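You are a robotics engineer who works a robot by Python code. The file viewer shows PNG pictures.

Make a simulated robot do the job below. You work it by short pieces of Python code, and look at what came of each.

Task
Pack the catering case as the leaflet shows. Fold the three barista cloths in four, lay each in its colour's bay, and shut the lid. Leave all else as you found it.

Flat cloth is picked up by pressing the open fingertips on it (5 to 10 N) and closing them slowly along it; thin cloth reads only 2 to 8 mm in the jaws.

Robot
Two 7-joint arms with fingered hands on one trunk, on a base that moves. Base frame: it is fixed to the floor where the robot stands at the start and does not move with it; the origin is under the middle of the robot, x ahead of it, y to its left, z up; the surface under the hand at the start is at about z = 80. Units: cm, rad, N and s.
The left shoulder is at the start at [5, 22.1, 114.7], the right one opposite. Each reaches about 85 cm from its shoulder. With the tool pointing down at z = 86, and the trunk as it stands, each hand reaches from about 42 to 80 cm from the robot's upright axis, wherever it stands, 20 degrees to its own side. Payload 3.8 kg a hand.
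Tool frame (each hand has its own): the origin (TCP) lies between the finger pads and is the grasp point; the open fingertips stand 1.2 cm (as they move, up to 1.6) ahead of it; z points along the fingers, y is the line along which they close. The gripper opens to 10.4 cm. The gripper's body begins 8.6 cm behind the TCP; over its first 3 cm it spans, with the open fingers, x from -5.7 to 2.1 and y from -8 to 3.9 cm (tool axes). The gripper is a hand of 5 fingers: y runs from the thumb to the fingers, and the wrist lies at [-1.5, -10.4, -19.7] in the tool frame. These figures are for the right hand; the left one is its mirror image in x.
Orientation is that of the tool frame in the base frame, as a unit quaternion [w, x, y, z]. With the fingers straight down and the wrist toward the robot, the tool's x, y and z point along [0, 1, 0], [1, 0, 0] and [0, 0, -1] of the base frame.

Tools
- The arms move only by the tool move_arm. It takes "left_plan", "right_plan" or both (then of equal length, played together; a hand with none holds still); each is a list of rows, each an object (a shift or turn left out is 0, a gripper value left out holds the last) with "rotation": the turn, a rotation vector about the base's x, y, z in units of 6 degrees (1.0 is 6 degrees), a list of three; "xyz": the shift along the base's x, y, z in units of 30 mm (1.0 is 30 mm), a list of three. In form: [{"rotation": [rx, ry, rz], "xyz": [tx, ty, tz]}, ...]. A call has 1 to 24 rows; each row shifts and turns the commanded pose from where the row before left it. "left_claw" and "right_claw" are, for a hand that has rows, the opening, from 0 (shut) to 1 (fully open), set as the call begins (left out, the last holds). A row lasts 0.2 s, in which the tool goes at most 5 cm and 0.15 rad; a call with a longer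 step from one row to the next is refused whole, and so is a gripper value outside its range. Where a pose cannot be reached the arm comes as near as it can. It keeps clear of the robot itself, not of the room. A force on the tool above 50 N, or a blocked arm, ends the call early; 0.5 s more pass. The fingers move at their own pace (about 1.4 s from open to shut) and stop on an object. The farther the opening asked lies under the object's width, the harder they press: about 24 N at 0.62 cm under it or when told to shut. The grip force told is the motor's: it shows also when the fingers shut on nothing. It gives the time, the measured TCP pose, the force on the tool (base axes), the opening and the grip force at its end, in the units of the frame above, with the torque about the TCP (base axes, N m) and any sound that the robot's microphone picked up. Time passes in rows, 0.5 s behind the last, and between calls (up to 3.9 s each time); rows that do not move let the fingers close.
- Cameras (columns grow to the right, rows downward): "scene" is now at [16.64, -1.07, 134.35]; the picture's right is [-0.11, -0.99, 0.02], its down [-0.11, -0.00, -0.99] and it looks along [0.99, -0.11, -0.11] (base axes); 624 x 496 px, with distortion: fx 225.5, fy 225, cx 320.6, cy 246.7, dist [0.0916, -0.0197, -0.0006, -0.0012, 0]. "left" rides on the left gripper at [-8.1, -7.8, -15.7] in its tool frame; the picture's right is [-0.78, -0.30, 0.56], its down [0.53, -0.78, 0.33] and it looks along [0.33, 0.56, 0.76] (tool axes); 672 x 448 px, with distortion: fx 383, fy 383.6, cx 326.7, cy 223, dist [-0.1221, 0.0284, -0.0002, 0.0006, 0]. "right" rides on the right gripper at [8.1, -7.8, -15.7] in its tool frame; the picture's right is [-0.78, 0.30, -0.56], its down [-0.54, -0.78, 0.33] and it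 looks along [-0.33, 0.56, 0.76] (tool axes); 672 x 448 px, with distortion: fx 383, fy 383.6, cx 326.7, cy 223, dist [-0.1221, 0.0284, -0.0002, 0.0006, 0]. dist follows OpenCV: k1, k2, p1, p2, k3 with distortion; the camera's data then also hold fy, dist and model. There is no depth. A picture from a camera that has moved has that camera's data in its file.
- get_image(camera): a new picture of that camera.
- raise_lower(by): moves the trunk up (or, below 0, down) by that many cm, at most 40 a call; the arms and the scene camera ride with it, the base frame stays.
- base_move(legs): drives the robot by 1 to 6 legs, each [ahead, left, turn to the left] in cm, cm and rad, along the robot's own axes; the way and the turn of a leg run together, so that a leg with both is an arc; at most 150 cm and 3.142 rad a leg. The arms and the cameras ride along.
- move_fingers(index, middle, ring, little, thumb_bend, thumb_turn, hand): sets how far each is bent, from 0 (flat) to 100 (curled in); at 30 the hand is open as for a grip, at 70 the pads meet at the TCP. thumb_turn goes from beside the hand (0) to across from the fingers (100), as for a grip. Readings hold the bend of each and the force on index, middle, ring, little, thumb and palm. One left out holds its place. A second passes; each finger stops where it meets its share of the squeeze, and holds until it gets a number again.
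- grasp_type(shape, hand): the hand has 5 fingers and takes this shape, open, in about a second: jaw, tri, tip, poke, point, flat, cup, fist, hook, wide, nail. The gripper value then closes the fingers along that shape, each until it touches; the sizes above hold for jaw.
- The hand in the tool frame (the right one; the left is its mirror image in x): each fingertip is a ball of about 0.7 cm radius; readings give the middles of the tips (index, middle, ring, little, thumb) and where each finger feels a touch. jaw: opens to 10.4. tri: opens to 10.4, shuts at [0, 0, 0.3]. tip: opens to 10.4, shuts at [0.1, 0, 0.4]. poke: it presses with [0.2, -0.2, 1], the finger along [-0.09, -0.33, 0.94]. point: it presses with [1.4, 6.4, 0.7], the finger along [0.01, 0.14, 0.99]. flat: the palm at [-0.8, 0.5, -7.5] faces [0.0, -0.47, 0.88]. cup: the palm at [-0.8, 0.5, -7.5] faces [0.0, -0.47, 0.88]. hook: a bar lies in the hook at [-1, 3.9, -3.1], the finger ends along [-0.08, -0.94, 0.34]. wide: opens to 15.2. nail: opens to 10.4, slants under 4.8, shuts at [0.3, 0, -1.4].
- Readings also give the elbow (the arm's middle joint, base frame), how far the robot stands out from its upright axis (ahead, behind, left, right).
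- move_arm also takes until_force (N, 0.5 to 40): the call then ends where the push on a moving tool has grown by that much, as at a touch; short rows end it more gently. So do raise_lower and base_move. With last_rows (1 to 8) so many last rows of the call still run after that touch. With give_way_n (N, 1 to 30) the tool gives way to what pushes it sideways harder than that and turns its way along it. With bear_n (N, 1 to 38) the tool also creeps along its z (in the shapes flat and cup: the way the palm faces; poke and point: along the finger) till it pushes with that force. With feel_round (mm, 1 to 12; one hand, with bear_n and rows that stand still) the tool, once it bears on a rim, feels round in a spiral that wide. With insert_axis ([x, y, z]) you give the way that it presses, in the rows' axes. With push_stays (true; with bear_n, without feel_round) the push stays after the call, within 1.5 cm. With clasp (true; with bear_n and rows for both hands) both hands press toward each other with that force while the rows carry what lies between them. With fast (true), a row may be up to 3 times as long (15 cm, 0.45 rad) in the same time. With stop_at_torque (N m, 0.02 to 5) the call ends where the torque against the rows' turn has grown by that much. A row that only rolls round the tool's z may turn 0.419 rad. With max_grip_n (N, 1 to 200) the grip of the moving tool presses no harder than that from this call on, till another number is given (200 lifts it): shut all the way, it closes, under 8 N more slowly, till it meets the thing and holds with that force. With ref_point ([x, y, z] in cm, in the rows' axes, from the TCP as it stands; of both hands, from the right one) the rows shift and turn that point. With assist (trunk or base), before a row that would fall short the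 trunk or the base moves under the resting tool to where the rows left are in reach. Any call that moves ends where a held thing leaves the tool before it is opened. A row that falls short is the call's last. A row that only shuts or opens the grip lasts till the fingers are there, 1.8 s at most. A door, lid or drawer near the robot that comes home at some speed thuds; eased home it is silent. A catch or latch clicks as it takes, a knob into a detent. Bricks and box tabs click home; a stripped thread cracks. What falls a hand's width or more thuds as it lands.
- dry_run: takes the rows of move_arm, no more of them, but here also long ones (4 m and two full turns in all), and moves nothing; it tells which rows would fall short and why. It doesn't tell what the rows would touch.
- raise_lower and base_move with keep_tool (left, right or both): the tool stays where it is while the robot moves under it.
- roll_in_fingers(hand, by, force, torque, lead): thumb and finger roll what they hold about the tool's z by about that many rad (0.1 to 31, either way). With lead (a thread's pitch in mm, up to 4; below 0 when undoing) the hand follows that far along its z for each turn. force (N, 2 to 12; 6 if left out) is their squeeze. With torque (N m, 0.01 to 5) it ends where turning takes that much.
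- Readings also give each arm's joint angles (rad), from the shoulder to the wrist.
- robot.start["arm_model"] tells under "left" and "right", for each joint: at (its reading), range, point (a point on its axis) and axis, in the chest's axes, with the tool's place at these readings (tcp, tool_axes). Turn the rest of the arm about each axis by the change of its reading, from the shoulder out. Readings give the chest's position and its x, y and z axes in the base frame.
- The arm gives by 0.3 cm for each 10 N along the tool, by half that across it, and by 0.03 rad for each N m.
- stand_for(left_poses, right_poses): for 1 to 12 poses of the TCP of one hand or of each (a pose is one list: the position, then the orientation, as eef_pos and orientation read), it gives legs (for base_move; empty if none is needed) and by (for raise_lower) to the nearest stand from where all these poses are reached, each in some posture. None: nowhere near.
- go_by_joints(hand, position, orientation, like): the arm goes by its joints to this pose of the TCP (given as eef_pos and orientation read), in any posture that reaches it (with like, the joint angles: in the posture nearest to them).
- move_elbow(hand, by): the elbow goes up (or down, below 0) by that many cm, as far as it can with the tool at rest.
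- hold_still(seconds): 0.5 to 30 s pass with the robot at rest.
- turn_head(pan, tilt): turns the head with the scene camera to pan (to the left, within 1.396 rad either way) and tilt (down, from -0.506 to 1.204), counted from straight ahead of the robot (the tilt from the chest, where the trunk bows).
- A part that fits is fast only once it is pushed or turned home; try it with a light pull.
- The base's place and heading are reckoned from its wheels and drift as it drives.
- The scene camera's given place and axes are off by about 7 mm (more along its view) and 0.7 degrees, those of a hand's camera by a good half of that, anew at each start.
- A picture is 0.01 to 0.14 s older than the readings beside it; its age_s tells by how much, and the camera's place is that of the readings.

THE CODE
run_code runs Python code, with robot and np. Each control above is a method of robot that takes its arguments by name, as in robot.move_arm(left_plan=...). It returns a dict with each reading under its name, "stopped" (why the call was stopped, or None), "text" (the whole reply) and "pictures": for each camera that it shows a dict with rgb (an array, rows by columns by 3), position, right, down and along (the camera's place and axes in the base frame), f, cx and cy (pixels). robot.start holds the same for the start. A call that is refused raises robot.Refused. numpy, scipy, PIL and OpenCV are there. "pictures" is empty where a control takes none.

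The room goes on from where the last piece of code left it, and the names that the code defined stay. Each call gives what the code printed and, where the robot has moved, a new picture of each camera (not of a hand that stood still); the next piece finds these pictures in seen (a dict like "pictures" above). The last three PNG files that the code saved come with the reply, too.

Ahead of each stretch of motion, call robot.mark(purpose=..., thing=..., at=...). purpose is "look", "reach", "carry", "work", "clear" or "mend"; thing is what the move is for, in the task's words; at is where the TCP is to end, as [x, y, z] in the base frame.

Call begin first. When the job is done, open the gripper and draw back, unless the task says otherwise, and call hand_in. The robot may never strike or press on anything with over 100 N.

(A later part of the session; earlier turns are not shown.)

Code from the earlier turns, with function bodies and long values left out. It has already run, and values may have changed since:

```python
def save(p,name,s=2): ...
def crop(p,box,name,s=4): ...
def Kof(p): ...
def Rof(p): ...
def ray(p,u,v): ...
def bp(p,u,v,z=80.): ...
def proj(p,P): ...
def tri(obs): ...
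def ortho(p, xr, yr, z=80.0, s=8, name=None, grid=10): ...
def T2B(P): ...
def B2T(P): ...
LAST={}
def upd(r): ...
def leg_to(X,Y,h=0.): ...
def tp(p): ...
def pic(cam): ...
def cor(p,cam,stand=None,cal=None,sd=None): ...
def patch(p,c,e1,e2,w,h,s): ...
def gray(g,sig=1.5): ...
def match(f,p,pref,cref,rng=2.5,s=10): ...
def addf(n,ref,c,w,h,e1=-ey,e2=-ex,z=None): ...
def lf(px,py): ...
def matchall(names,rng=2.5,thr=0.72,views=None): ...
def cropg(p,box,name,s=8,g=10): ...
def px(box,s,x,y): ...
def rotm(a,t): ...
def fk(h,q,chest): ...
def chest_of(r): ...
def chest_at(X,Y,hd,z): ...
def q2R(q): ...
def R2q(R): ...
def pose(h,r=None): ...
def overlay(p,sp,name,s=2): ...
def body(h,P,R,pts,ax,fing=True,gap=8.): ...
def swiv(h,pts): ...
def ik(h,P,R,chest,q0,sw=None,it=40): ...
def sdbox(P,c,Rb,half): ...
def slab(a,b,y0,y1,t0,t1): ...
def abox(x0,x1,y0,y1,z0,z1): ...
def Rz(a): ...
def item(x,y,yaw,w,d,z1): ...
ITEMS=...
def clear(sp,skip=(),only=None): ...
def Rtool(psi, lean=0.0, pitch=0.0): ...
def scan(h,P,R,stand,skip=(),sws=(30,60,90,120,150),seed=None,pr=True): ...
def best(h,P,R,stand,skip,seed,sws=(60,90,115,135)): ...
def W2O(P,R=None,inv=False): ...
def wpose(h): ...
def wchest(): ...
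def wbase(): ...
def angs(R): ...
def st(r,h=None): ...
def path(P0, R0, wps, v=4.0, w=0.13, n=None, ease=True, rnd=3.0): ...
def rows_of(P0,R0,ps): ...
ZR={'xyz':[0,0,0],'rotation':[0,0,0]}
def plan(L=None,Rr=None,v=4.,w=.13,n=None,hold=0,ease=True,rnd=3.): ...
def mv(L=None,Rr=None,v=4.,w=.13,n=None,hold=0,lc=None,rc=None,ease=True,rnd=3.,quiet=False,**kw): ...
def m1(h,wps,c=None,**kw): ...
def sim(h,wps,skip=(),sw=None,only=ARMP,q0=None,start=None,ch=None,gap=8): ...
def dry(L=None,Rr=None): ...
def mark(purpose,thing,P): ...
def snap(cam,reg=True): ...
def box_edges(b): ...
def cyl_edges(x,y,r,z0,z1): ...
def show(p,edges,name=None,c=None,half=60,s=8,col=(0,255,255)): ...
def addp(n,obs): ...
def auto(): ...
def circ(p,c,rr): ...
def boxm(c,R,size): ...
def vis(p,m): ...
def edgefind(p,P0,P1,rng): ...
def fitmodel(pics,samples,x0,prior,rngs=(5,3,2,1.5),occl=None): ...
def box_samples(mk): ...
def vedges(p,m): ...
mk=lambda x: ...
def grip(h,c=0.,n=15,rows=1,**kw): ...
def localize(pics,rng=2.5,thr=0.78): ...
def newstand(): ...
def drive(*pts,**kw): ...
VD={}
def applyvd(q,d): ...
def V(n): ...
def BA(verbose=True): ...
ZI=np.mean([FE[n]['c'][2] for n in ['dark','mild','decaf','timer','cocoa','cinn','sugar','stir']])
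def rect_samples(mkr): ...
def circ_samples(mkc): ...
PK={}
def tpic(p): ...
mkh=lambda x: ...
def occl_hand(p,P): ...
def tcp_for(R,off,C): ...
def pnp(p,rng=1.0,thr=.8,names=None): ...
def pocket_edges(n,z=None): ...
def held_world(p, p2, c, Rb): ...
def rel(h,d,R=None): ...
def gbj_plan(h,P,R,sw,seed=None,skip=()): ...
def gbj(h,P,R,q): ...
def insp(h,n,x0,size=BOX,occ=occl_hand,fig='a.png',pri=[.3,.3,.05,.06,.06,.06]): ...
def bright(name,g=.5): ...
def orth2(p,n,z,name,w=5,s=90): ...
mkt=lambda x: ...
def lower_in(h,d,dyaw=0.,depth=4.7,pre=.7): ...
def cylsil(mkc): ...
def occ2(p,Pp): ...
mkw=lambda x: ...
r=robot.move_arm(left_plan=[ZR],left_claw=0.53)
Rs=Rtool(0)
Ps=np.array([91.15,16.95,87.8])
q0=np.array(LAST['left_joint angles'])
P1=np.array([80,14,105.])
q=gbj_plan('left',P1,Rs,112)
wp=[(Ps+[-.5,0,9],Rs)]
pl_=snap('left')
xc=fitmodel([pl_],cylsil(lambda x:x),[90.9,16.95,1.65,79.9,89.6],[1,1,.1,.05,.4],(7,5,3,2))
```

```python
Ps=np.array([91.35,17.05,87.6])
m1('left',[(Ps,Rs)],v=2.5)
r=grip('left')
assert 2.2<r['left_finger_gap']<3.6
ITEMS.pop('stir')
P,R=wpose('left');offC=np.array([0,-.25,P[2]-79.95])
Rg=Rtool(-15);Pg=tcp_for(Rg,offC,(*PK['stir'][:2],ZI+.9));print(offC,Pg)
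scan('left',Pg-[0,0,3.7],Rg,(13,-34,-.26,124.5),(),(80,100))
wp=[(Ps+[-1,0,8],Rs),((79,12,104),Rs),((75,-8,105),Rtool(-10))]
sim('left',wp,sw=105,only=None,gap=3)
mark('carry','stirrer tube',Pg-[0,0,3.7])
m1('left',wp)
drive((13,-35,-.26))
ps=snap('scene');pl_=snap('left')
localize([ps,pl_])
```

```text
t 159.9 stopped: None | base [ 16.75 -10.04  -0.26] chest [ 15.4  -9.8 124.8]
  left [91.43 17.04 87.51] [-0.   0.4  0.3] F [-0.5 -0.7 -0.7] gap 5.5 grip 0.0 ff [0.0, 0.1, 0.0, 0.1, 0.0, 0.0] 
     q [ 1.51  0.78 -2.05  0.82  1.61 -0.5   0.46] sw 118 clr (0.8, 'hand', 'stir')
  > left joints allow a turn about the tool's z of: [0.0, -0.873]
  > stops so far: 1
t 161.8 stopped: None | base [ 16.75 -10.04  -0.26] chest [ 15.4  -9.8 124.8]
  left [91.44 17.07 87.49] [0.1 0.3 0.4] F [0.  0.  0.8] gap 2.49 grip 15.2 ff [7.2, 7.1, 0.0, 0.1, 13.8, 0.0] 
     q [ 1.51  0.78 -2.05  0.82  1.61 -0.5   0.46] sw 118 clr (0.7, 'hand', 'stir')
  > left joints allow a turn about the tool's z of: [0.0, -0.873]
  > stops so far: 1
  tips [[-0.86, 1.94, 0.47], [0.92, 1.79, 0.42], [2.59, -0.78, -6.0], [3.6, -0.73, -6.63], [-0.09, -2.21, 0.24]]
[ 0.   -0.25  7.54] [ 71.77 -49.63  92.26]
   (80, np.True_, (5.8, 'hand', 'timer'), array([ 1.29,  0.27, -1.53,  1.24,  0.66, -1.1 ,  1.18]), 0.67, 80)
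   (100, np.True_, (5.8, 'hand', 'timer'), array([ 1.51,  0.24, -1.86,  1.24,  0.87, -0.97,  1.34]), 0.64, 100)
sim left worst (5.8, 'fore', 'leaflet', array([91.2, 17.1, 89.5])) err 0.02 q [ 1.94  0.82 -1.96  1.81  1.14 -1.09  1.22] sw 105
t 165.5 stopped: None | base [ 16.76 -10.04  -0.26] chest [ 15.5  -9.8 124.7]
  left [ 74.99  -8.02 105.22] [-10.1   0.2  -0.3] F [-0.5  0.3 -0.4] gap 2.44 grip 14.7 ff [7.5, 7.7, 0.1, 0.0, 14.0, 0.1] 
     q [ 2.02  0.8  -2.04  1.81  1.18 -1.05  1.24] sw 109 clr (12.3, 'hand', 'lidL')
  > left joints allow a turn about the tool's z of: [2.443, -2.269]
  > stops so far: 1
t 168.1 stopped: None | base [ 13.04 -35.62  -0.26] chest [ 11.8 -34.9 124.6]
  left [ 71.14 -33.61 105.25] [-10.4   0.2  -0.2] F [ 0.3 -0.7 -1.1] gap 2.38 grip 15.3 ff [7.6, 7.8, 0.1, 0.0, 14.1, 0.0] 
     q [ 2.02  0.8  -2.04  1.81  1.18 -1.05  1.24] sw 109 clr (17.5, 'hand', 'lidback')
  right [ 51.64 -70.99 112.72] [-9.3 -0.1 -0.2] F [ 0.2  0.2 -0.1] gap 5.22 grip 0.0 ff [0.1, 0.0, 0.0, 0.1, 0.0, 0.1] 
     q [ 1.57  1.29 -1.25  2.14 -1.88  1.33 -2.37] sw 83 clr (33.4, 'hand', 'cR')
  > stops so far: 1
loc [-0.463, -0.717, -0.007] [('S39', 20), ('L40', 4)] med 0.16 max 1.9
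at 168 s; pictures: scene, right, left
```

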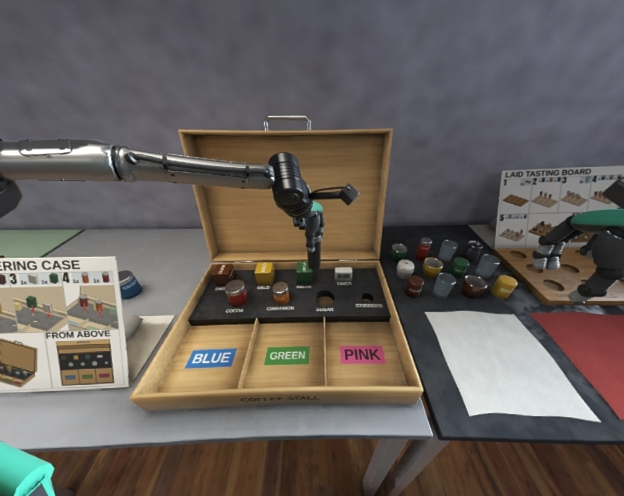

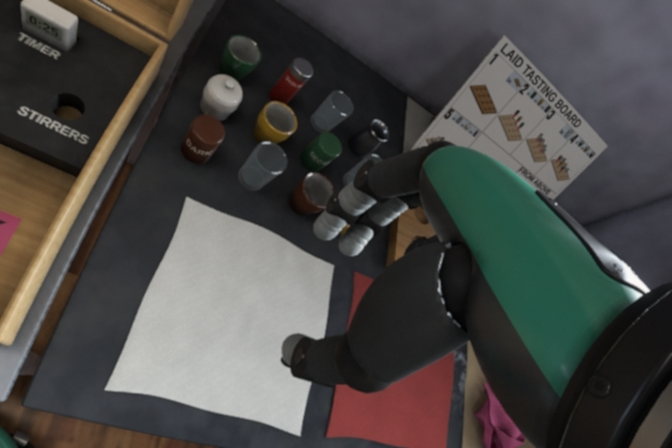

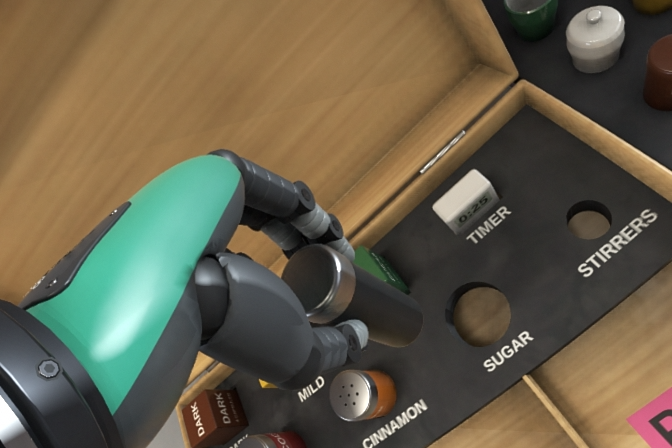

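```python
m1('left',[(Pg+[0,1.5,5],Rg),(Pg,Rg)],v=3.5)
p=snap('left');p2=pnp(p);s_=snap('scene')
P,R=wpose('left');zb=(P+R@offC)[2]+VD.get(p['name'],np.zeros(6))[5];print(zb)
orth2(p2,'stir',zb,'a.png');bright('a.png',.7);show(s_,cyl_edges(*PK['stir'][:2],1.6,zb,zb+9.8),'b.png',half=25,s=16);bright('b.png')
```

```text
t 170.5 stopped: None | base [ 12.77 -36.02  -0.26] chest [ 11.5 -35.3 124.6]
  left [ 71.91 -49.55  92.32] [-15.1   0.1  -0.2] F [-0.1  0.3 -0.8] gap 2.38 grip 15.0 ff [7.7, 7.8, 0.0, 0.1, 14.0, 0.1] 
     q [ 1.69  0.26 -2.05  1.32  1.06 -0.9   1.38] sw 113 clr (9.1, 'hand', 'timer')
  > left joints allow a turn about the tool's z of: [1.571, -1.222]
  > stops so far: 1
pnp L41 ['stir'] [0.01 0.01 0.  ] [-0.03  0.03 -0.  ] max 0.0
84.78100287201322
at 171 s; pictures: scene, left, a.png, b.png
```

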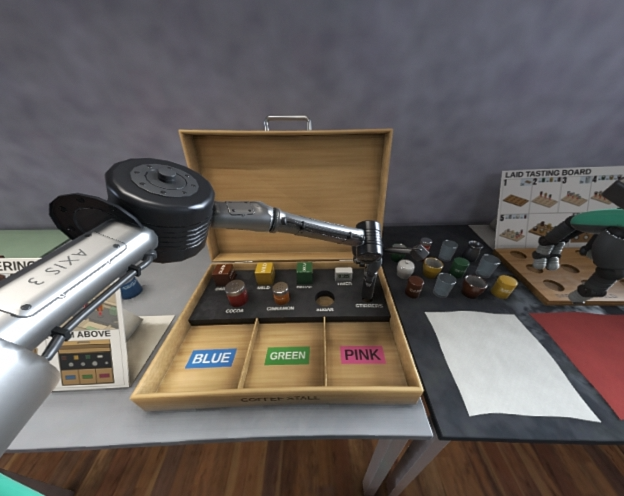

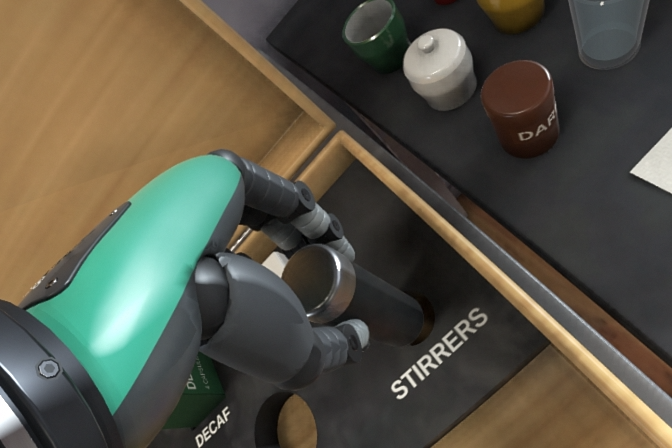

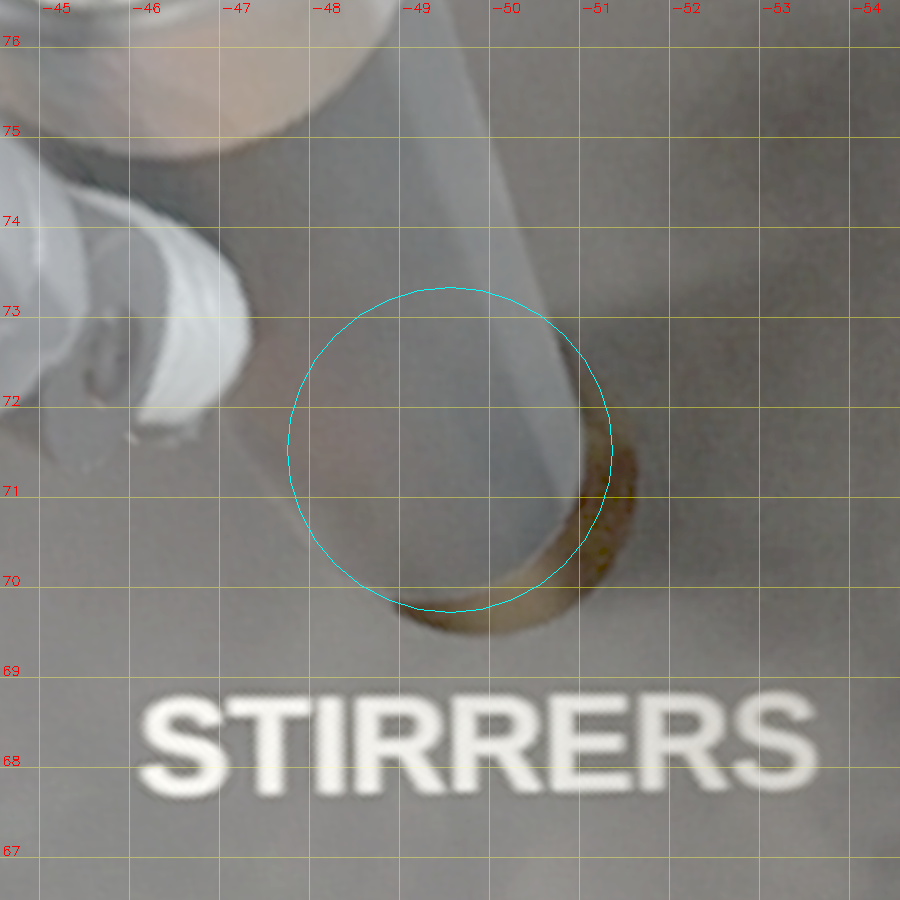

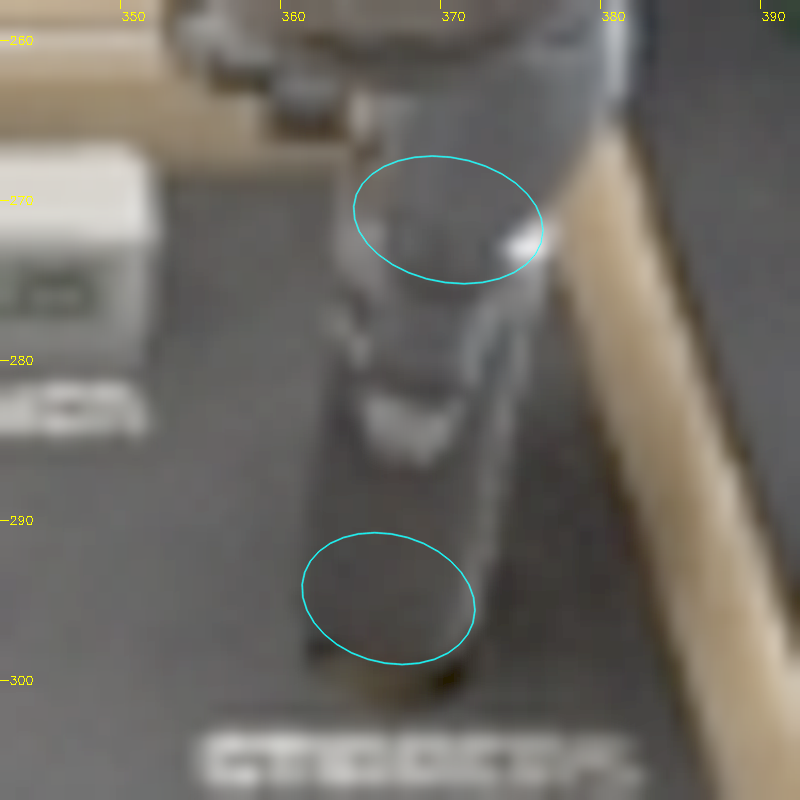

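```python
r=lower_in('left',(0.04,-0.1),0,depth=4.2,pre=.4)
```

```text
t 172.9 stopped: stopped in row 8 (left hand): the force on the tool changed by as much as was asked; the commanded pose now lies on the row's line, as far along as the tool got | base [ 12.77 -36.02  -0.26] chest [ 11.5 -35.3 124.6]
  left [ 71.91 -49.71  88.72] [-15.1   0.1  -0.2] F [-0.7 -0.1  0.3] gap 2.38 grip 14.7 ff [7.9, 7.9, 0.0, 0.0, 14.5, 0.0] 
     q [ 1.61  0.24 -2.05  1.25  1.   -0.86  1.4 ] sw 112 clr (5.9, 'hand', 'timer')
  > left joints allow a turn about the tool's z of: [0.524, -1.047]
  > stops so far: 1
  > stopped in row 8 (left hand): the force on the tool changed by as much as was asked; the commanded pose now lies on the row's line, as far along as the tool got
at 173 s; pictures: scene, left
```

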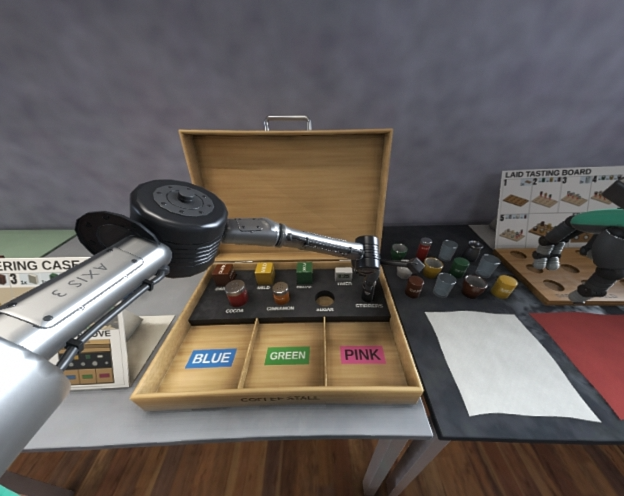

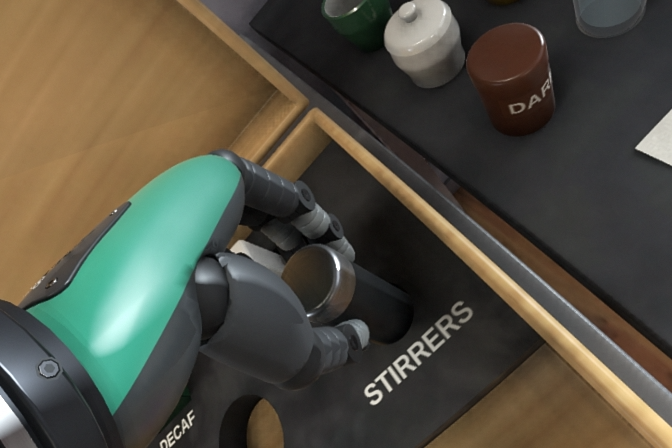

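```python
mark('clear','stirrer tube',(76,-23,112))
r=robot.move_arm(left_plan=[ZR],left_claw=0.45);st(r,'left')
ITEMS['stir']=item(71.53,-49.56,0,3.3,3.3,91)
Ru=Rtool(-80,-6);Pu=np.array([78.5,26.4,85.8])
scan('left',Pu,Ru,(17,14,-.26,124.6),('sugar',),(85,95,110))
m1('left',[rel('left',(0,0,7)),((76,-23,112),Rtool(-60,-5))])
mark('reach','sugar tin',Pu)
drive((17,14,-.26))
ps=snap('scene');pl_=snap('left')
localize([ps,pl_])
wp=[(Pu+[1.5,0,9.5],Ru)]
sim('left',wp+[(Pu+[0,0,3],Ru),(Pu,Ru)],('sugar',),sw=98,only=None,gap=8)
```

```text
t 174.6 stopped: None | base [ 12.77 -36.02  -0.26] chest [ 11.5 -35.3 124.6]
  left [ 71.93 -49.7   88.68] [-15.1   0.1  -0.2] F [ 0.  -0.2  0.2] gap 4.63 grip 0.1 ff [0.1, 0.0, 0.0, 0.1, 0.1, 0.0] 
     q [ 1.61  0.23 -2.05  1.25  1.   -0.86  1.4 ] sw 112 clr (5.9, 'hand', 'timer')
  > left joints allow a turn about the tool's z of: [0.524, -1.047]
  > stops so far: 1
   (85, np.True_, (1.0, 'fore', 'leaflet'), array([ 1.16,  0.79, -1.31,  0.96,  2.01, -1.09, -1.2 ]), 0.85, 85)
   (95, np.True_, (2.2, 'fore', 'leaflet'), array([ 1.28,  0.8 , -1.55,  0.96,  2.19, -1.02, -1.24]), 0.68, 95)
   (110, np.True_, (3.5, 'cam', 'leaflet'), array([ 1.46,  0.78, -1.9 ,  0.96,  2.47, -0.94, -1.34]), 0.39, 110)
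t 177.6 stopped: None | base [ 12.77 -36.02  -0.26] chest [ 11.3 -35.2 125. ]
  left [ 76.04 -22.86 111.99] [-60.1   4.8   0.5] F [-0.5  0.1 -0.5] gap 4.63 grip 0.2 ff [0.0, 0.0, 0.0, 0.0, 0.0, 0.0] 
     q [ 1.81  1.   -1.66  1.3   2.04 -1.13 -0.53] sw 91 clr (12.9, 'hand', 'lidT')
  > left joints allow a turn about the tool's z of: [0.873, -2.967]
  > stops so far: 1
t 181.7 stopped: None | base [16.68 14.54 -0.25] chest [ 15.3  14.7 125. ]
  left [ 79.99  27.63 111.97] [-59.3   4.8   0.5] F [ 0.3 -0.1  0.5] gap 4.63 grip 0.0 ff [0.0, 0.1, 0.0, 0.1, 0.0, 0.1] 
     q [ 1.81  1.01 -1.66  1.3   2.04 -1.13 -0.53] sw 90 clr (17.8, 'hand', 'leaflet')
  right [ 55.68 -21.22 112.89] [-8.8 -0.  -0.3] F [ 0.2 -1.1  0.2] gap 5.22 grip 0.1 ff [0.0, 0.0, 0.0, 0.0, 0.0, 0.1] 
     q [ 1.56  1.29 -1.26  2.14 -1.89  1.32 -2.37] sw 83 clr (28.9, 'hand', 'cinn')
  > stops so far: 1
loc [0.251, 0.087, -0.004] [('S43', 24), ('L44', 4)] med 0.11 max 2.7
sim left worst (2.6, 'fore', 'leaflet', array([78.5, 26.4, 85.8])) err 0.0 q [ 1.3   0.73 -1.63  0.89  2.26 -1.01 -1.27] sw 98
at 182 s; pictures: scene, right, left
```

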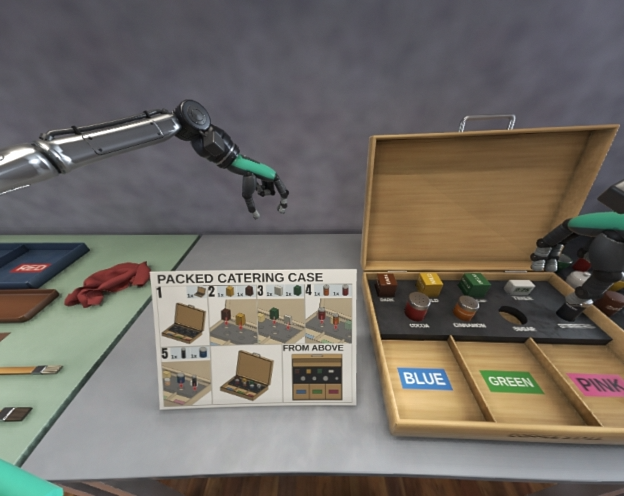

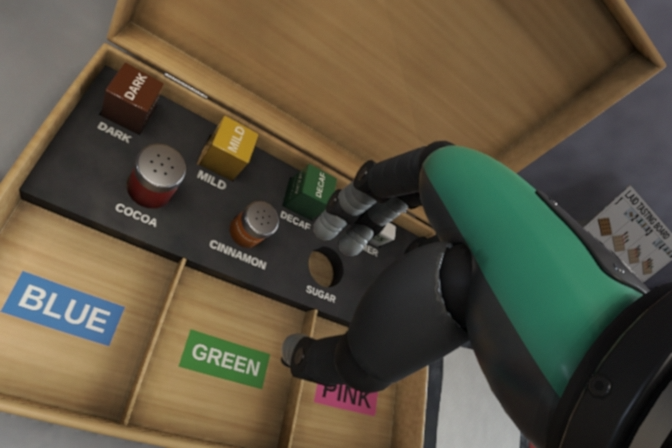

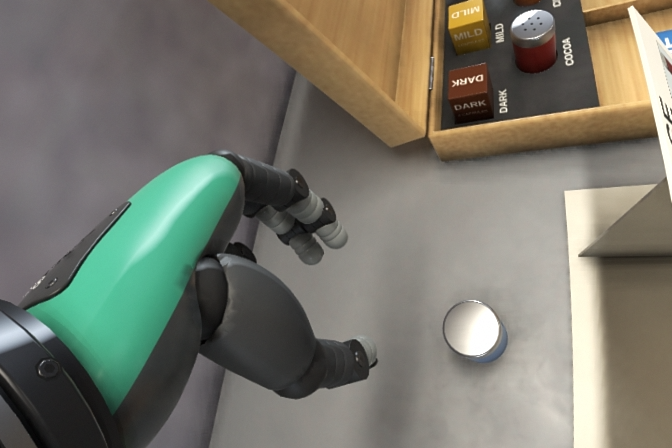

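```python
m1('left',wp,c=0.8)
pl_=snap('left')
xc=fitmodel([pl_],cylsil(lambda x:x),[78.5,26.6,2.85,79.9,87.4],[1,1,.1,.05,.4],(7,5,3,2))
show(pl_,cyl_edges(*xc),'a.png',half=100,s=4);
```

```text
t 183.4 stopped: None | base [17.03 15.35 -0.25] chest [ 15.6  15.4 124.9]
  left [79.72 26.45 95.32] [-80.2   6.1  -0. ] F [-0.5  0.7 -0.3] gap 8.59 grip 0.1 ff [0.1, 0.1, 0.0, 0.0, 0.1, 0.1] 
     q [ 1.47  0.8  -1.62  1.    2.21 -1.13 -1.12] sw 95 clr (6.9, 'cam', 'leaflet')
  > left joints allow a turn about the tool's z of: [0.349, -3.142]
  > stops so far: 1
fit [78.314, 26.615, 2.793, 79.896, 87.767] n 43 inl 0.79
at 183 s; pictures: scene, left, a.png
```

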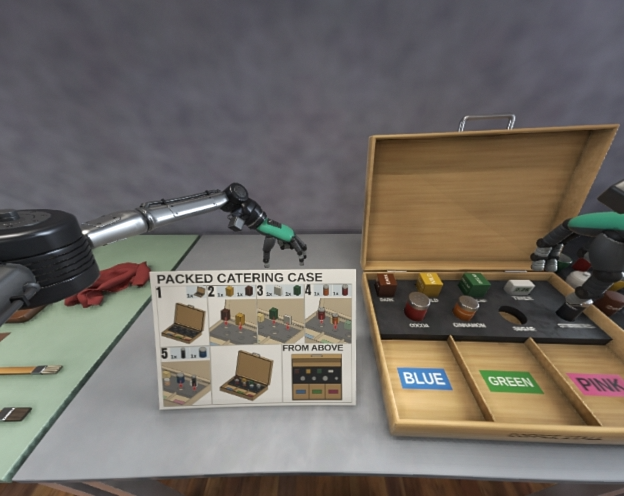

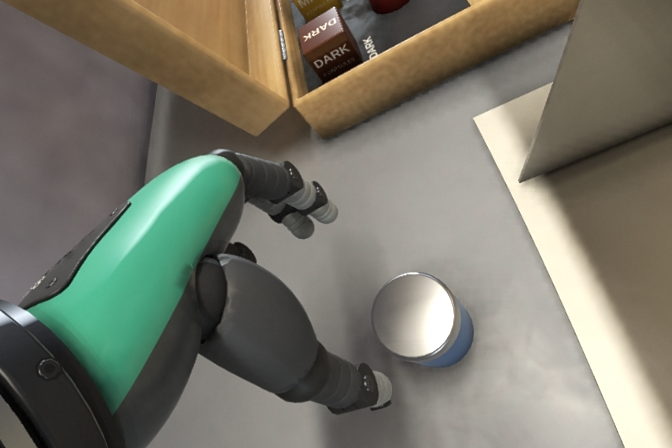

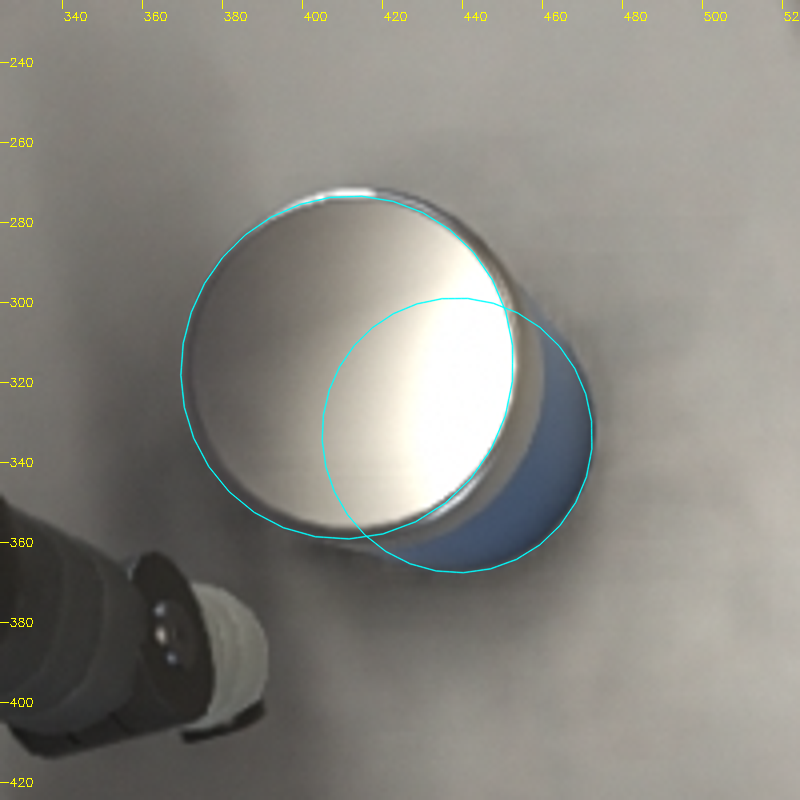

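```python
Pu=np.array([78.35,26.5,85.9])+Ru[:,1]*.25
m1('left',[(Pu+[.2,0,4],Ru),(Pu,Ru)],v=2.)
r=grip('left')
assert 4.6<r['left_finger_gap']<6
ITEMS.pop('sugar')
P,R=wpose('left');offC=R.T@np.array([0,0,79.95-P[2]])+[0,-.25,0]
Rg=Rtool(-5,-6);Pg=tcp_for(Rg,offC,(*PK['sugar'][:2],ZI+.9));print(offC,Pg)
scan('left',Pg-[0,0,3.7],Rg,(14,-26,-.25,124.5),(),(70,90))
wp=[(Pu+[1.5,0,9],Ru),((79,22,106),Rtool(-55,-6)),((75,14,113),Rtool(-20,-6))]
sim('left',wp,sw=98,only=None,gap=5)
mark('carry','sugar tin',Pg-[0,0,3.7])
m1('left',wp)
drive((14,-27,-.25))
ps=snap('scene');pl_=snap('left')
localize([ps,pl_])
wp=[(Pg+[0,1.5,8],Rg),(Pg,Rg)]
sim('left',wp+[(Pg-[0,0,3.7],Rg)],sw=90,only=None,gap=5.5)
```

```text
t 185.1 stopped: None | base [17.03 15.35 -0.25] chest [ 15.8  15.4 124.9]
  left [78.49 26.14 86.02] [-80.2   6.    0. ] F [ 0.5 -0.1 -0.1] gap 8.59 grip 0.1 ff [0.1, 0.0, 0.0, 0.1, 0.0, 0.0] 
     q [ 1.3   0.73 -1.63  0.9   2.25 -1.01 -1.26] sw 98 clr (1.3, 'hand', 'sugar')
  > left joints allow a turn about the tool's z of: [0.349, -0.524]
  > stops so far: 1
t 187.2 stopped: None | base [17.03 15.35 -0.25] chest [ 15.8  15.4 124.9]
  left [78.5  26.17 86.01] [-80.    6.   -0.1] F [0.  0.5 0. ] gap 5.26 grip 15.2 ff [2.0, 1.7, 0.1, 0.0, 3.7, 0.0] 
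     q [ 1.3   0.73 -1.63  0.9   2.25 -1.01 -1.26] sw 98 clr (1.2, 'hand', 'sugar')
  > left joints allow a turn about the tool's z of: [0.349, -0.524]
  > stops so far: 1
  tips [[-0.92, 2.48, 0.47], [0.95, 2.52, 0.36], [2.55, -0.68, -5.53], [3.66, -0.86, -6.22], [-0.05, -4.33, 0.35]]
[ 0.63 -0.24  6.03] [ 71.62 -36.62  90.78]
   (70, np.True_, (2.5, 'hand', 'decaf'), array([ 1.1 ,  0.42, -1.34,  1.44,  0.49, -1.18,  1.32]), 0.82, 70)
   (90, np.True_, (2.5, 'hand', 'decaf'), array([ 1.36,  0.43, -1.7 ,  1.44,  0.68, -1.06,  1.52]), 0.83, 90)
sim left worst (3.1, 'cam', 'leaflet', array([78.8, 26.2, 87.9])) err 0.0 q [ 1.94  0.83 -1.75  1.74  1.36 -1.09  0.93] sw 98
t 190.3 stopped: None | base [17.03 15.35 -0.25] chest [ 15.8  15.3 124.7]
  left [ 74.83  14.03 112.89] [-19.8   6.1   0.1] F [ 0.4 -0.5 -1.5] gap 4.97 grip 14.8 ff [7.1, 6.8, 0.0, 0.1, 14.3, 0.0] 
     q [ 2.08  0.81 -1.92  1.74  1.43 -1.01  0.96] sw 105 clr (14.4, 'hand', 'leaflet')
  > left joints allow a turn about the tool's z of: [2.094, -2.094]
  > stops so far: 1
t 193.4 stopped: None | base [ 13.93 -26.18  -0.24] chest [ 12.7 -25.7 124.7]
  left [ 72.03 -26.56 112.9 ] [-19.4   5.9   0.1] F [-0.7 -0.7 -2.6] gap 4.97 grip 14.9 ff [7.1, 6.8, 0.0, 0.0, 14.2, 0.0] 
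     q [ 2.08  0.81 -1.91  1.74  1.43 -1.01  0.95] sw 105 clr (16.7, 'hand', 'lidT')
  right [ 53.41 -61.12 112.67] [-8.4 -0.1 -0.2] F [-0.7 -0.4  1. ] gap 5.22 grip 0.0 ff [0.0, 0.0, 0.0, 0.0, 0.0, 0.0] 
     q [ 1.56  1.29 -1.25  2.14 -1.88  1.33 -2.37] sw 83 clr (30.1, 'hand', 'cR')
  > stops so far: 1
loc [0.23, -0.568, -0.005] [('S46', 24), ('L47', 5)] med 0.11 max 1.4
sim left worst (1.0, 'fing', 'decaf', array([ 71.6, -36.6,  87.1])) err 0.0 q [ 1.34  0.43 -1.7   1.43  0.68 -1.04  1.51] sw 90
at 193 s; pictures: scene, right, left
```

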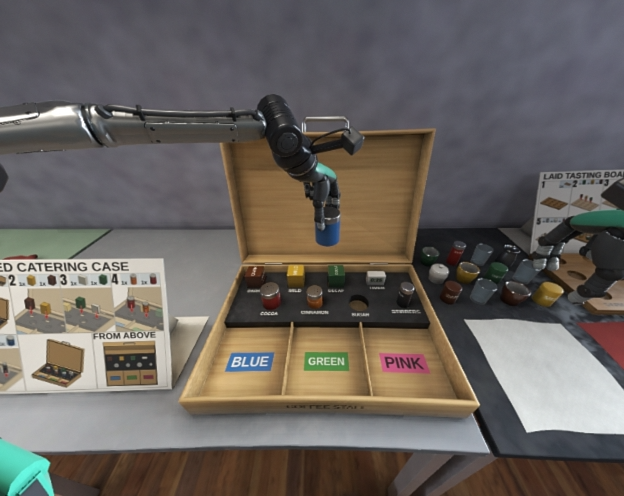

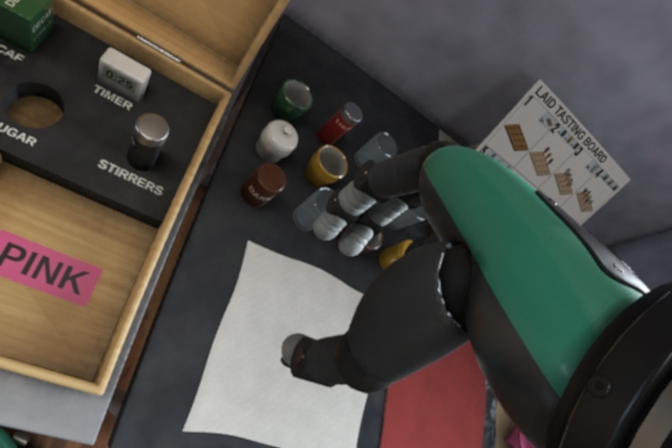

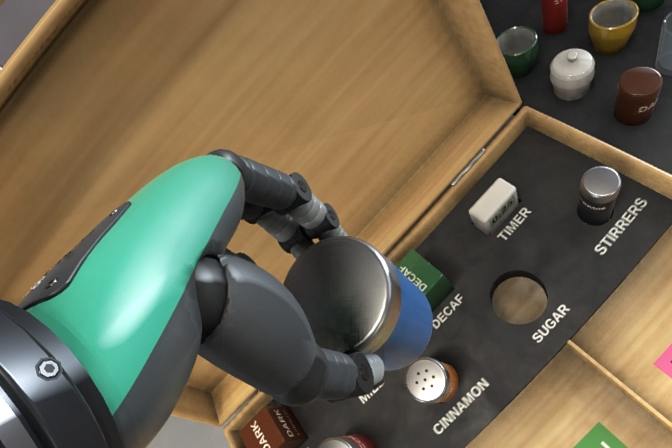

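```python
offC[1]=-.8;Rg=Rtool(-10,-6);Pg=tcp_for(Rg,offC,(*PK['sugar'][:2],ZI+.9))
m1('left',[(Pg+[0,1,8],Rg),(Pg,Rg)],v=3.5)
p=snap('left');p2=pnp(p);s_=snap('scene')
P,R=wpose('left');zb=(P+R@offC)[2]+VD.get(p['name'],np.zeros(6))[5];print(zb)
orth2(p2,'sugar',zb,'a.png');show(s_,cyl_edges(*PK['sugar'][:2],2.8,zb,zb+7.6),'b.png',half=25,s=16);bright('b.png')
```

```text
t 196.5 stopped: None | base [ 14.09 -26.82  -0.24] chest [ 12.9 -26.2 124.8]
  left [ 72.07 -36.66  90.74] [-10.3   5.8  -0.2] F [ 0.7 -0.4 -1.9] gap 4.89 grip 14.7 ff [7.5, 8.4, 0.0, 0.0, 14.5, 0.0] 
     q [ 1.68  0.4  -2.07  1.48  0.94 -0.85  1.57] sw 112 clr (5.4, 'hand', 'decaf')
  > left joints allow a turn about the tool's z of: [0.524, -1.396]
  > stops so far: 1
pnp L48 ['timer', 'sugar', 'stir'] [-0.02  0.01  0.03] [ 0.02 -0.05 -0.19] max 0.9
84.49451753202206
at 197 s; pictures: scene, left, a.png, b.png
```

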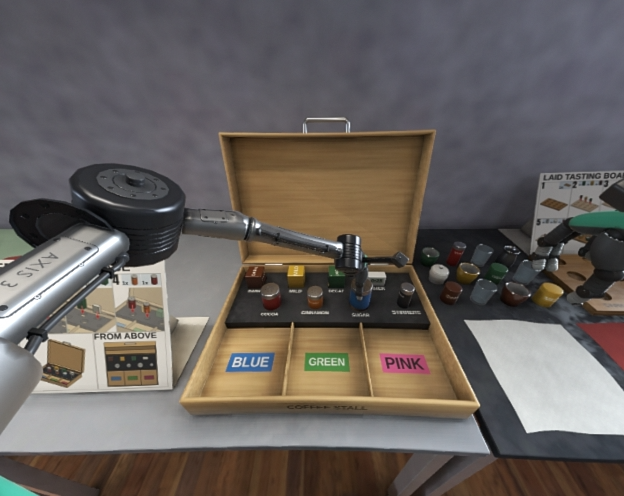

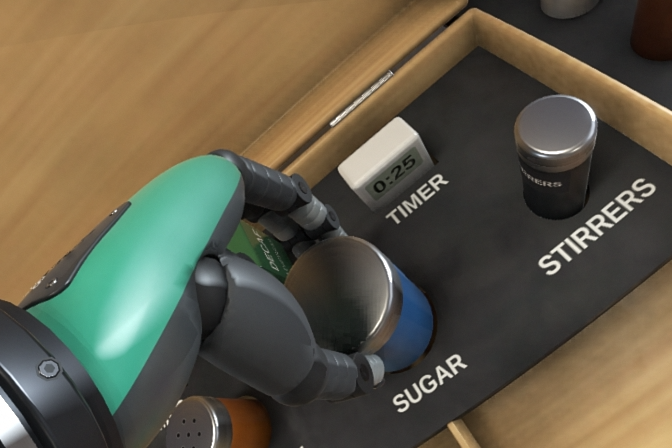

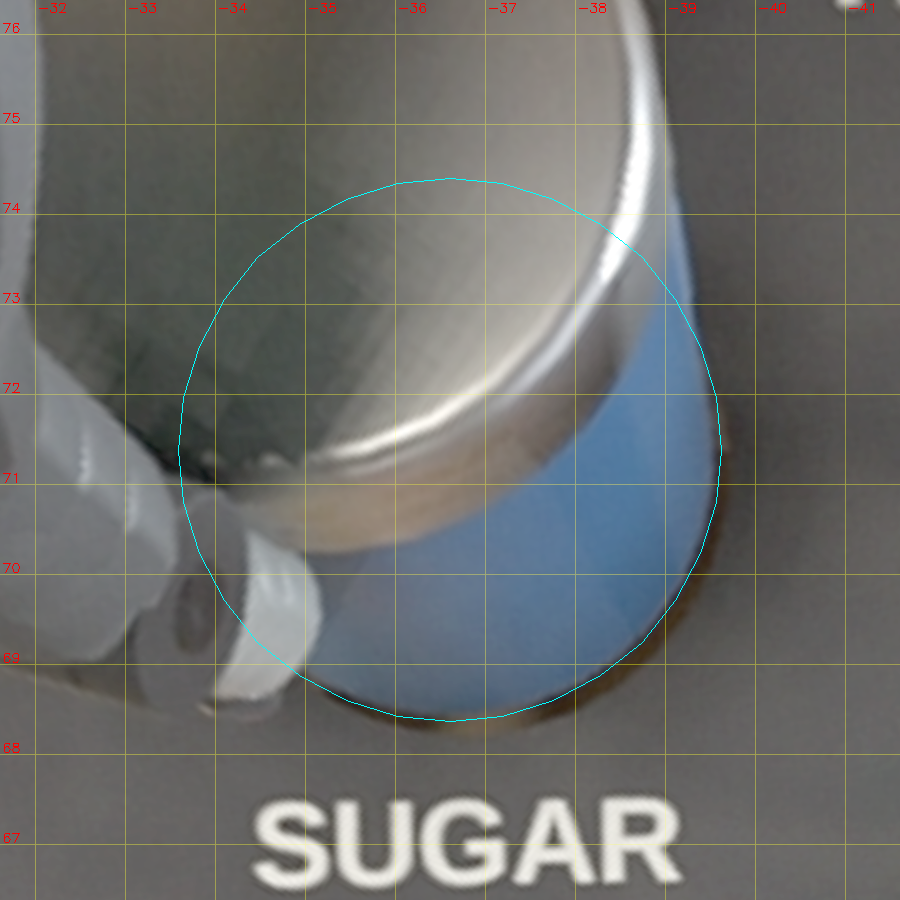

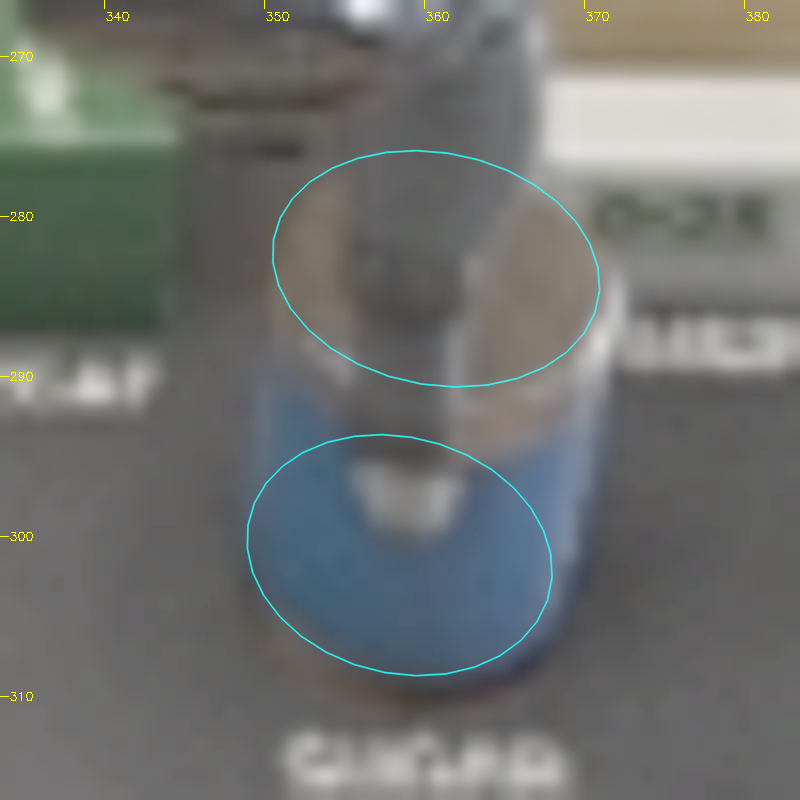

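```python
r=lower_in('left',(0.14,0.13),0,depth=4.0,pre=.25)
```

```text
t 198.9 stopped: stopped in row 8 (left hand): the force on the tool changed by as much as was asked; the commanded pose now lies on the row's line, as far along as the tool got | base [ 14.1  -26.82  -0.24] chest [ 12.9 -26.2 124.8]
  left [ 72.31 -36.55  87.14] [-10.3   6.   -0.2] F [ 0.5 -0.8 -0.4] gap 4.94 grip 15.2 ff [7.5, 8.2, 0.0, 0.0, 14.6, 0.0] 
     q [ 1.59  0.37 -2.07  1.4   0.88 -0.81  1.59] sw 111 clr (2.2, 'hand', 'decaf')
  > left joints allow a turn about the tool's z of: [0.524, -1.396]
  > stops so far: 1
  > stopped in row 8 (left hand): the force on the tool changed by as much as was asked; the commanded pose now lies on the row's line, as far along as the tool got
at 199 s; pictures: scene, left
```

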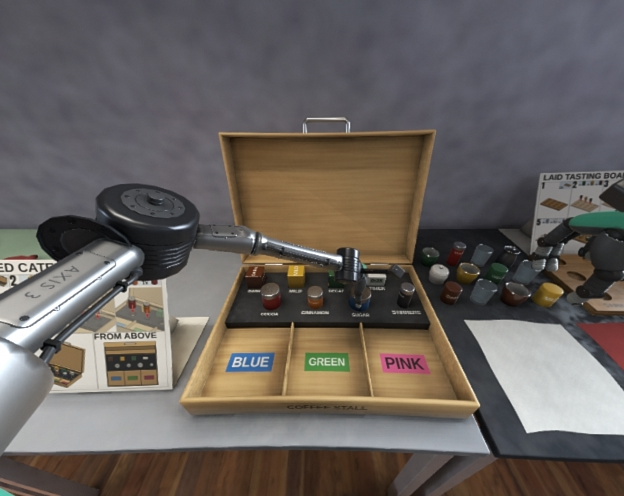

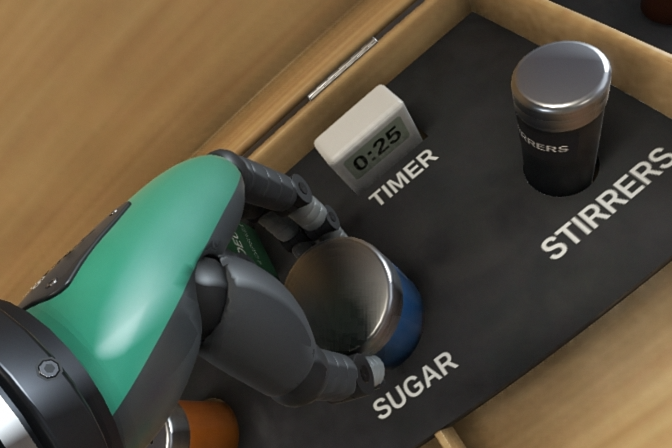

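```python
mark('clear','sugar tin',(66,-16,116))
r=robot.move_arm(left_plan=[ZR],left_claw=0.69);st(r,'left')
ITEMS['sugar']=item(71.38,-36.6,0,5.6,5.6,88.7)
m1('left',[rel('left',(0,0,7)),((68,-17,116),Rtool(-20))])
s_=snap('scene');save(s_,'a.png')
mark('reach','blue cloth',(55,150,83))
drive((4,20,-.05),(3,140,0))
upd(robot.turn_head(pan=0.0,tilt=0.72))
ps=snap('scene');pl_=snap('left');pr=snap('right')
localize([ps,pl_,pr],3.5)
save(ps,'b.png')
```

```text
t 200.4 stopped: None | base [ 14.09 -26.82  -0.24] chest [ 12.9 -26.2 124.8]
  left [ 72.31 -36.57  87.11] [-10.3   6.   -0.2] F [-0.2 -0.9  0.2] gap 7.52 grip 0.1 ff [0.1, 0.1, 0.1, 0.0, 0.0, 0.1] 
     q [ 1.59  0.37 -2.07  1.4   0.88 -0.81  1.59] sw 111 clr (2.2, 'hand', 'decaf')
  > left joints allow a turn about the tool's z of: [0.524, -1.396]
  > stops so far: 1
t 203.8 stopped: None | base [ 14.09 -26.82  -0.24] chest [ 12.9 -26.2 124.8]
  left [ 67.95 -16.93 115.87] [-19.5   0.2   0.2] F [0.3 0.3 0.5] gap 7.32 grip 0.0 ff [0.0, 0.0, 0.0, 0.1, 0.0, 0.1] 
     q [ 2.24  1.12 -1.94  2.    1.43 -1.17  0.82] sw 98 clr (20.3, 'hand', 'lidT')
  > left joints allow a turn about the tool's z of: [2.793, -2.618]
  > stops so far: 1
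t 214.6 stopped: None | base [  4.59 141.11  -0.01] chest [  3.2 140.6 124.8]
  left [ 54.55 162.31 115.97] [-6.4  0.1  0.2] F [ 0.9 -0.2 -0.3] gap 7.32 grip 0.1 ff [0.0, 0.1, 0.0, 0.1, 0.0, 0.0] 
     q [ 2.24  1.12 -1.94  2.    1.43 -1.17  0.82] sw 98 clr (39.0, 'hand', 'table')
  right [ 50.67 115.43 112.65] [ 4.8 -0.1 -0.2] F [-0.6  0.7  0. ] gap 5.22 grip 0.0 ff [0.0, 0.0, 0.0, 0.0, 0.0, 0.0] 
     q [ 1.56  1.29 -1.25  2.14 -1.88  1.33 -2.37] sw 83 clr (35.7, 'hand', 'table')
  > stops so far: 1
loc [0.993, 2.566, -0.013] [('S51', 4), ('R53', 3)] med 0.29 max 2.5
at 216 s; pictures: scene, right, left, a.png, b.png
```

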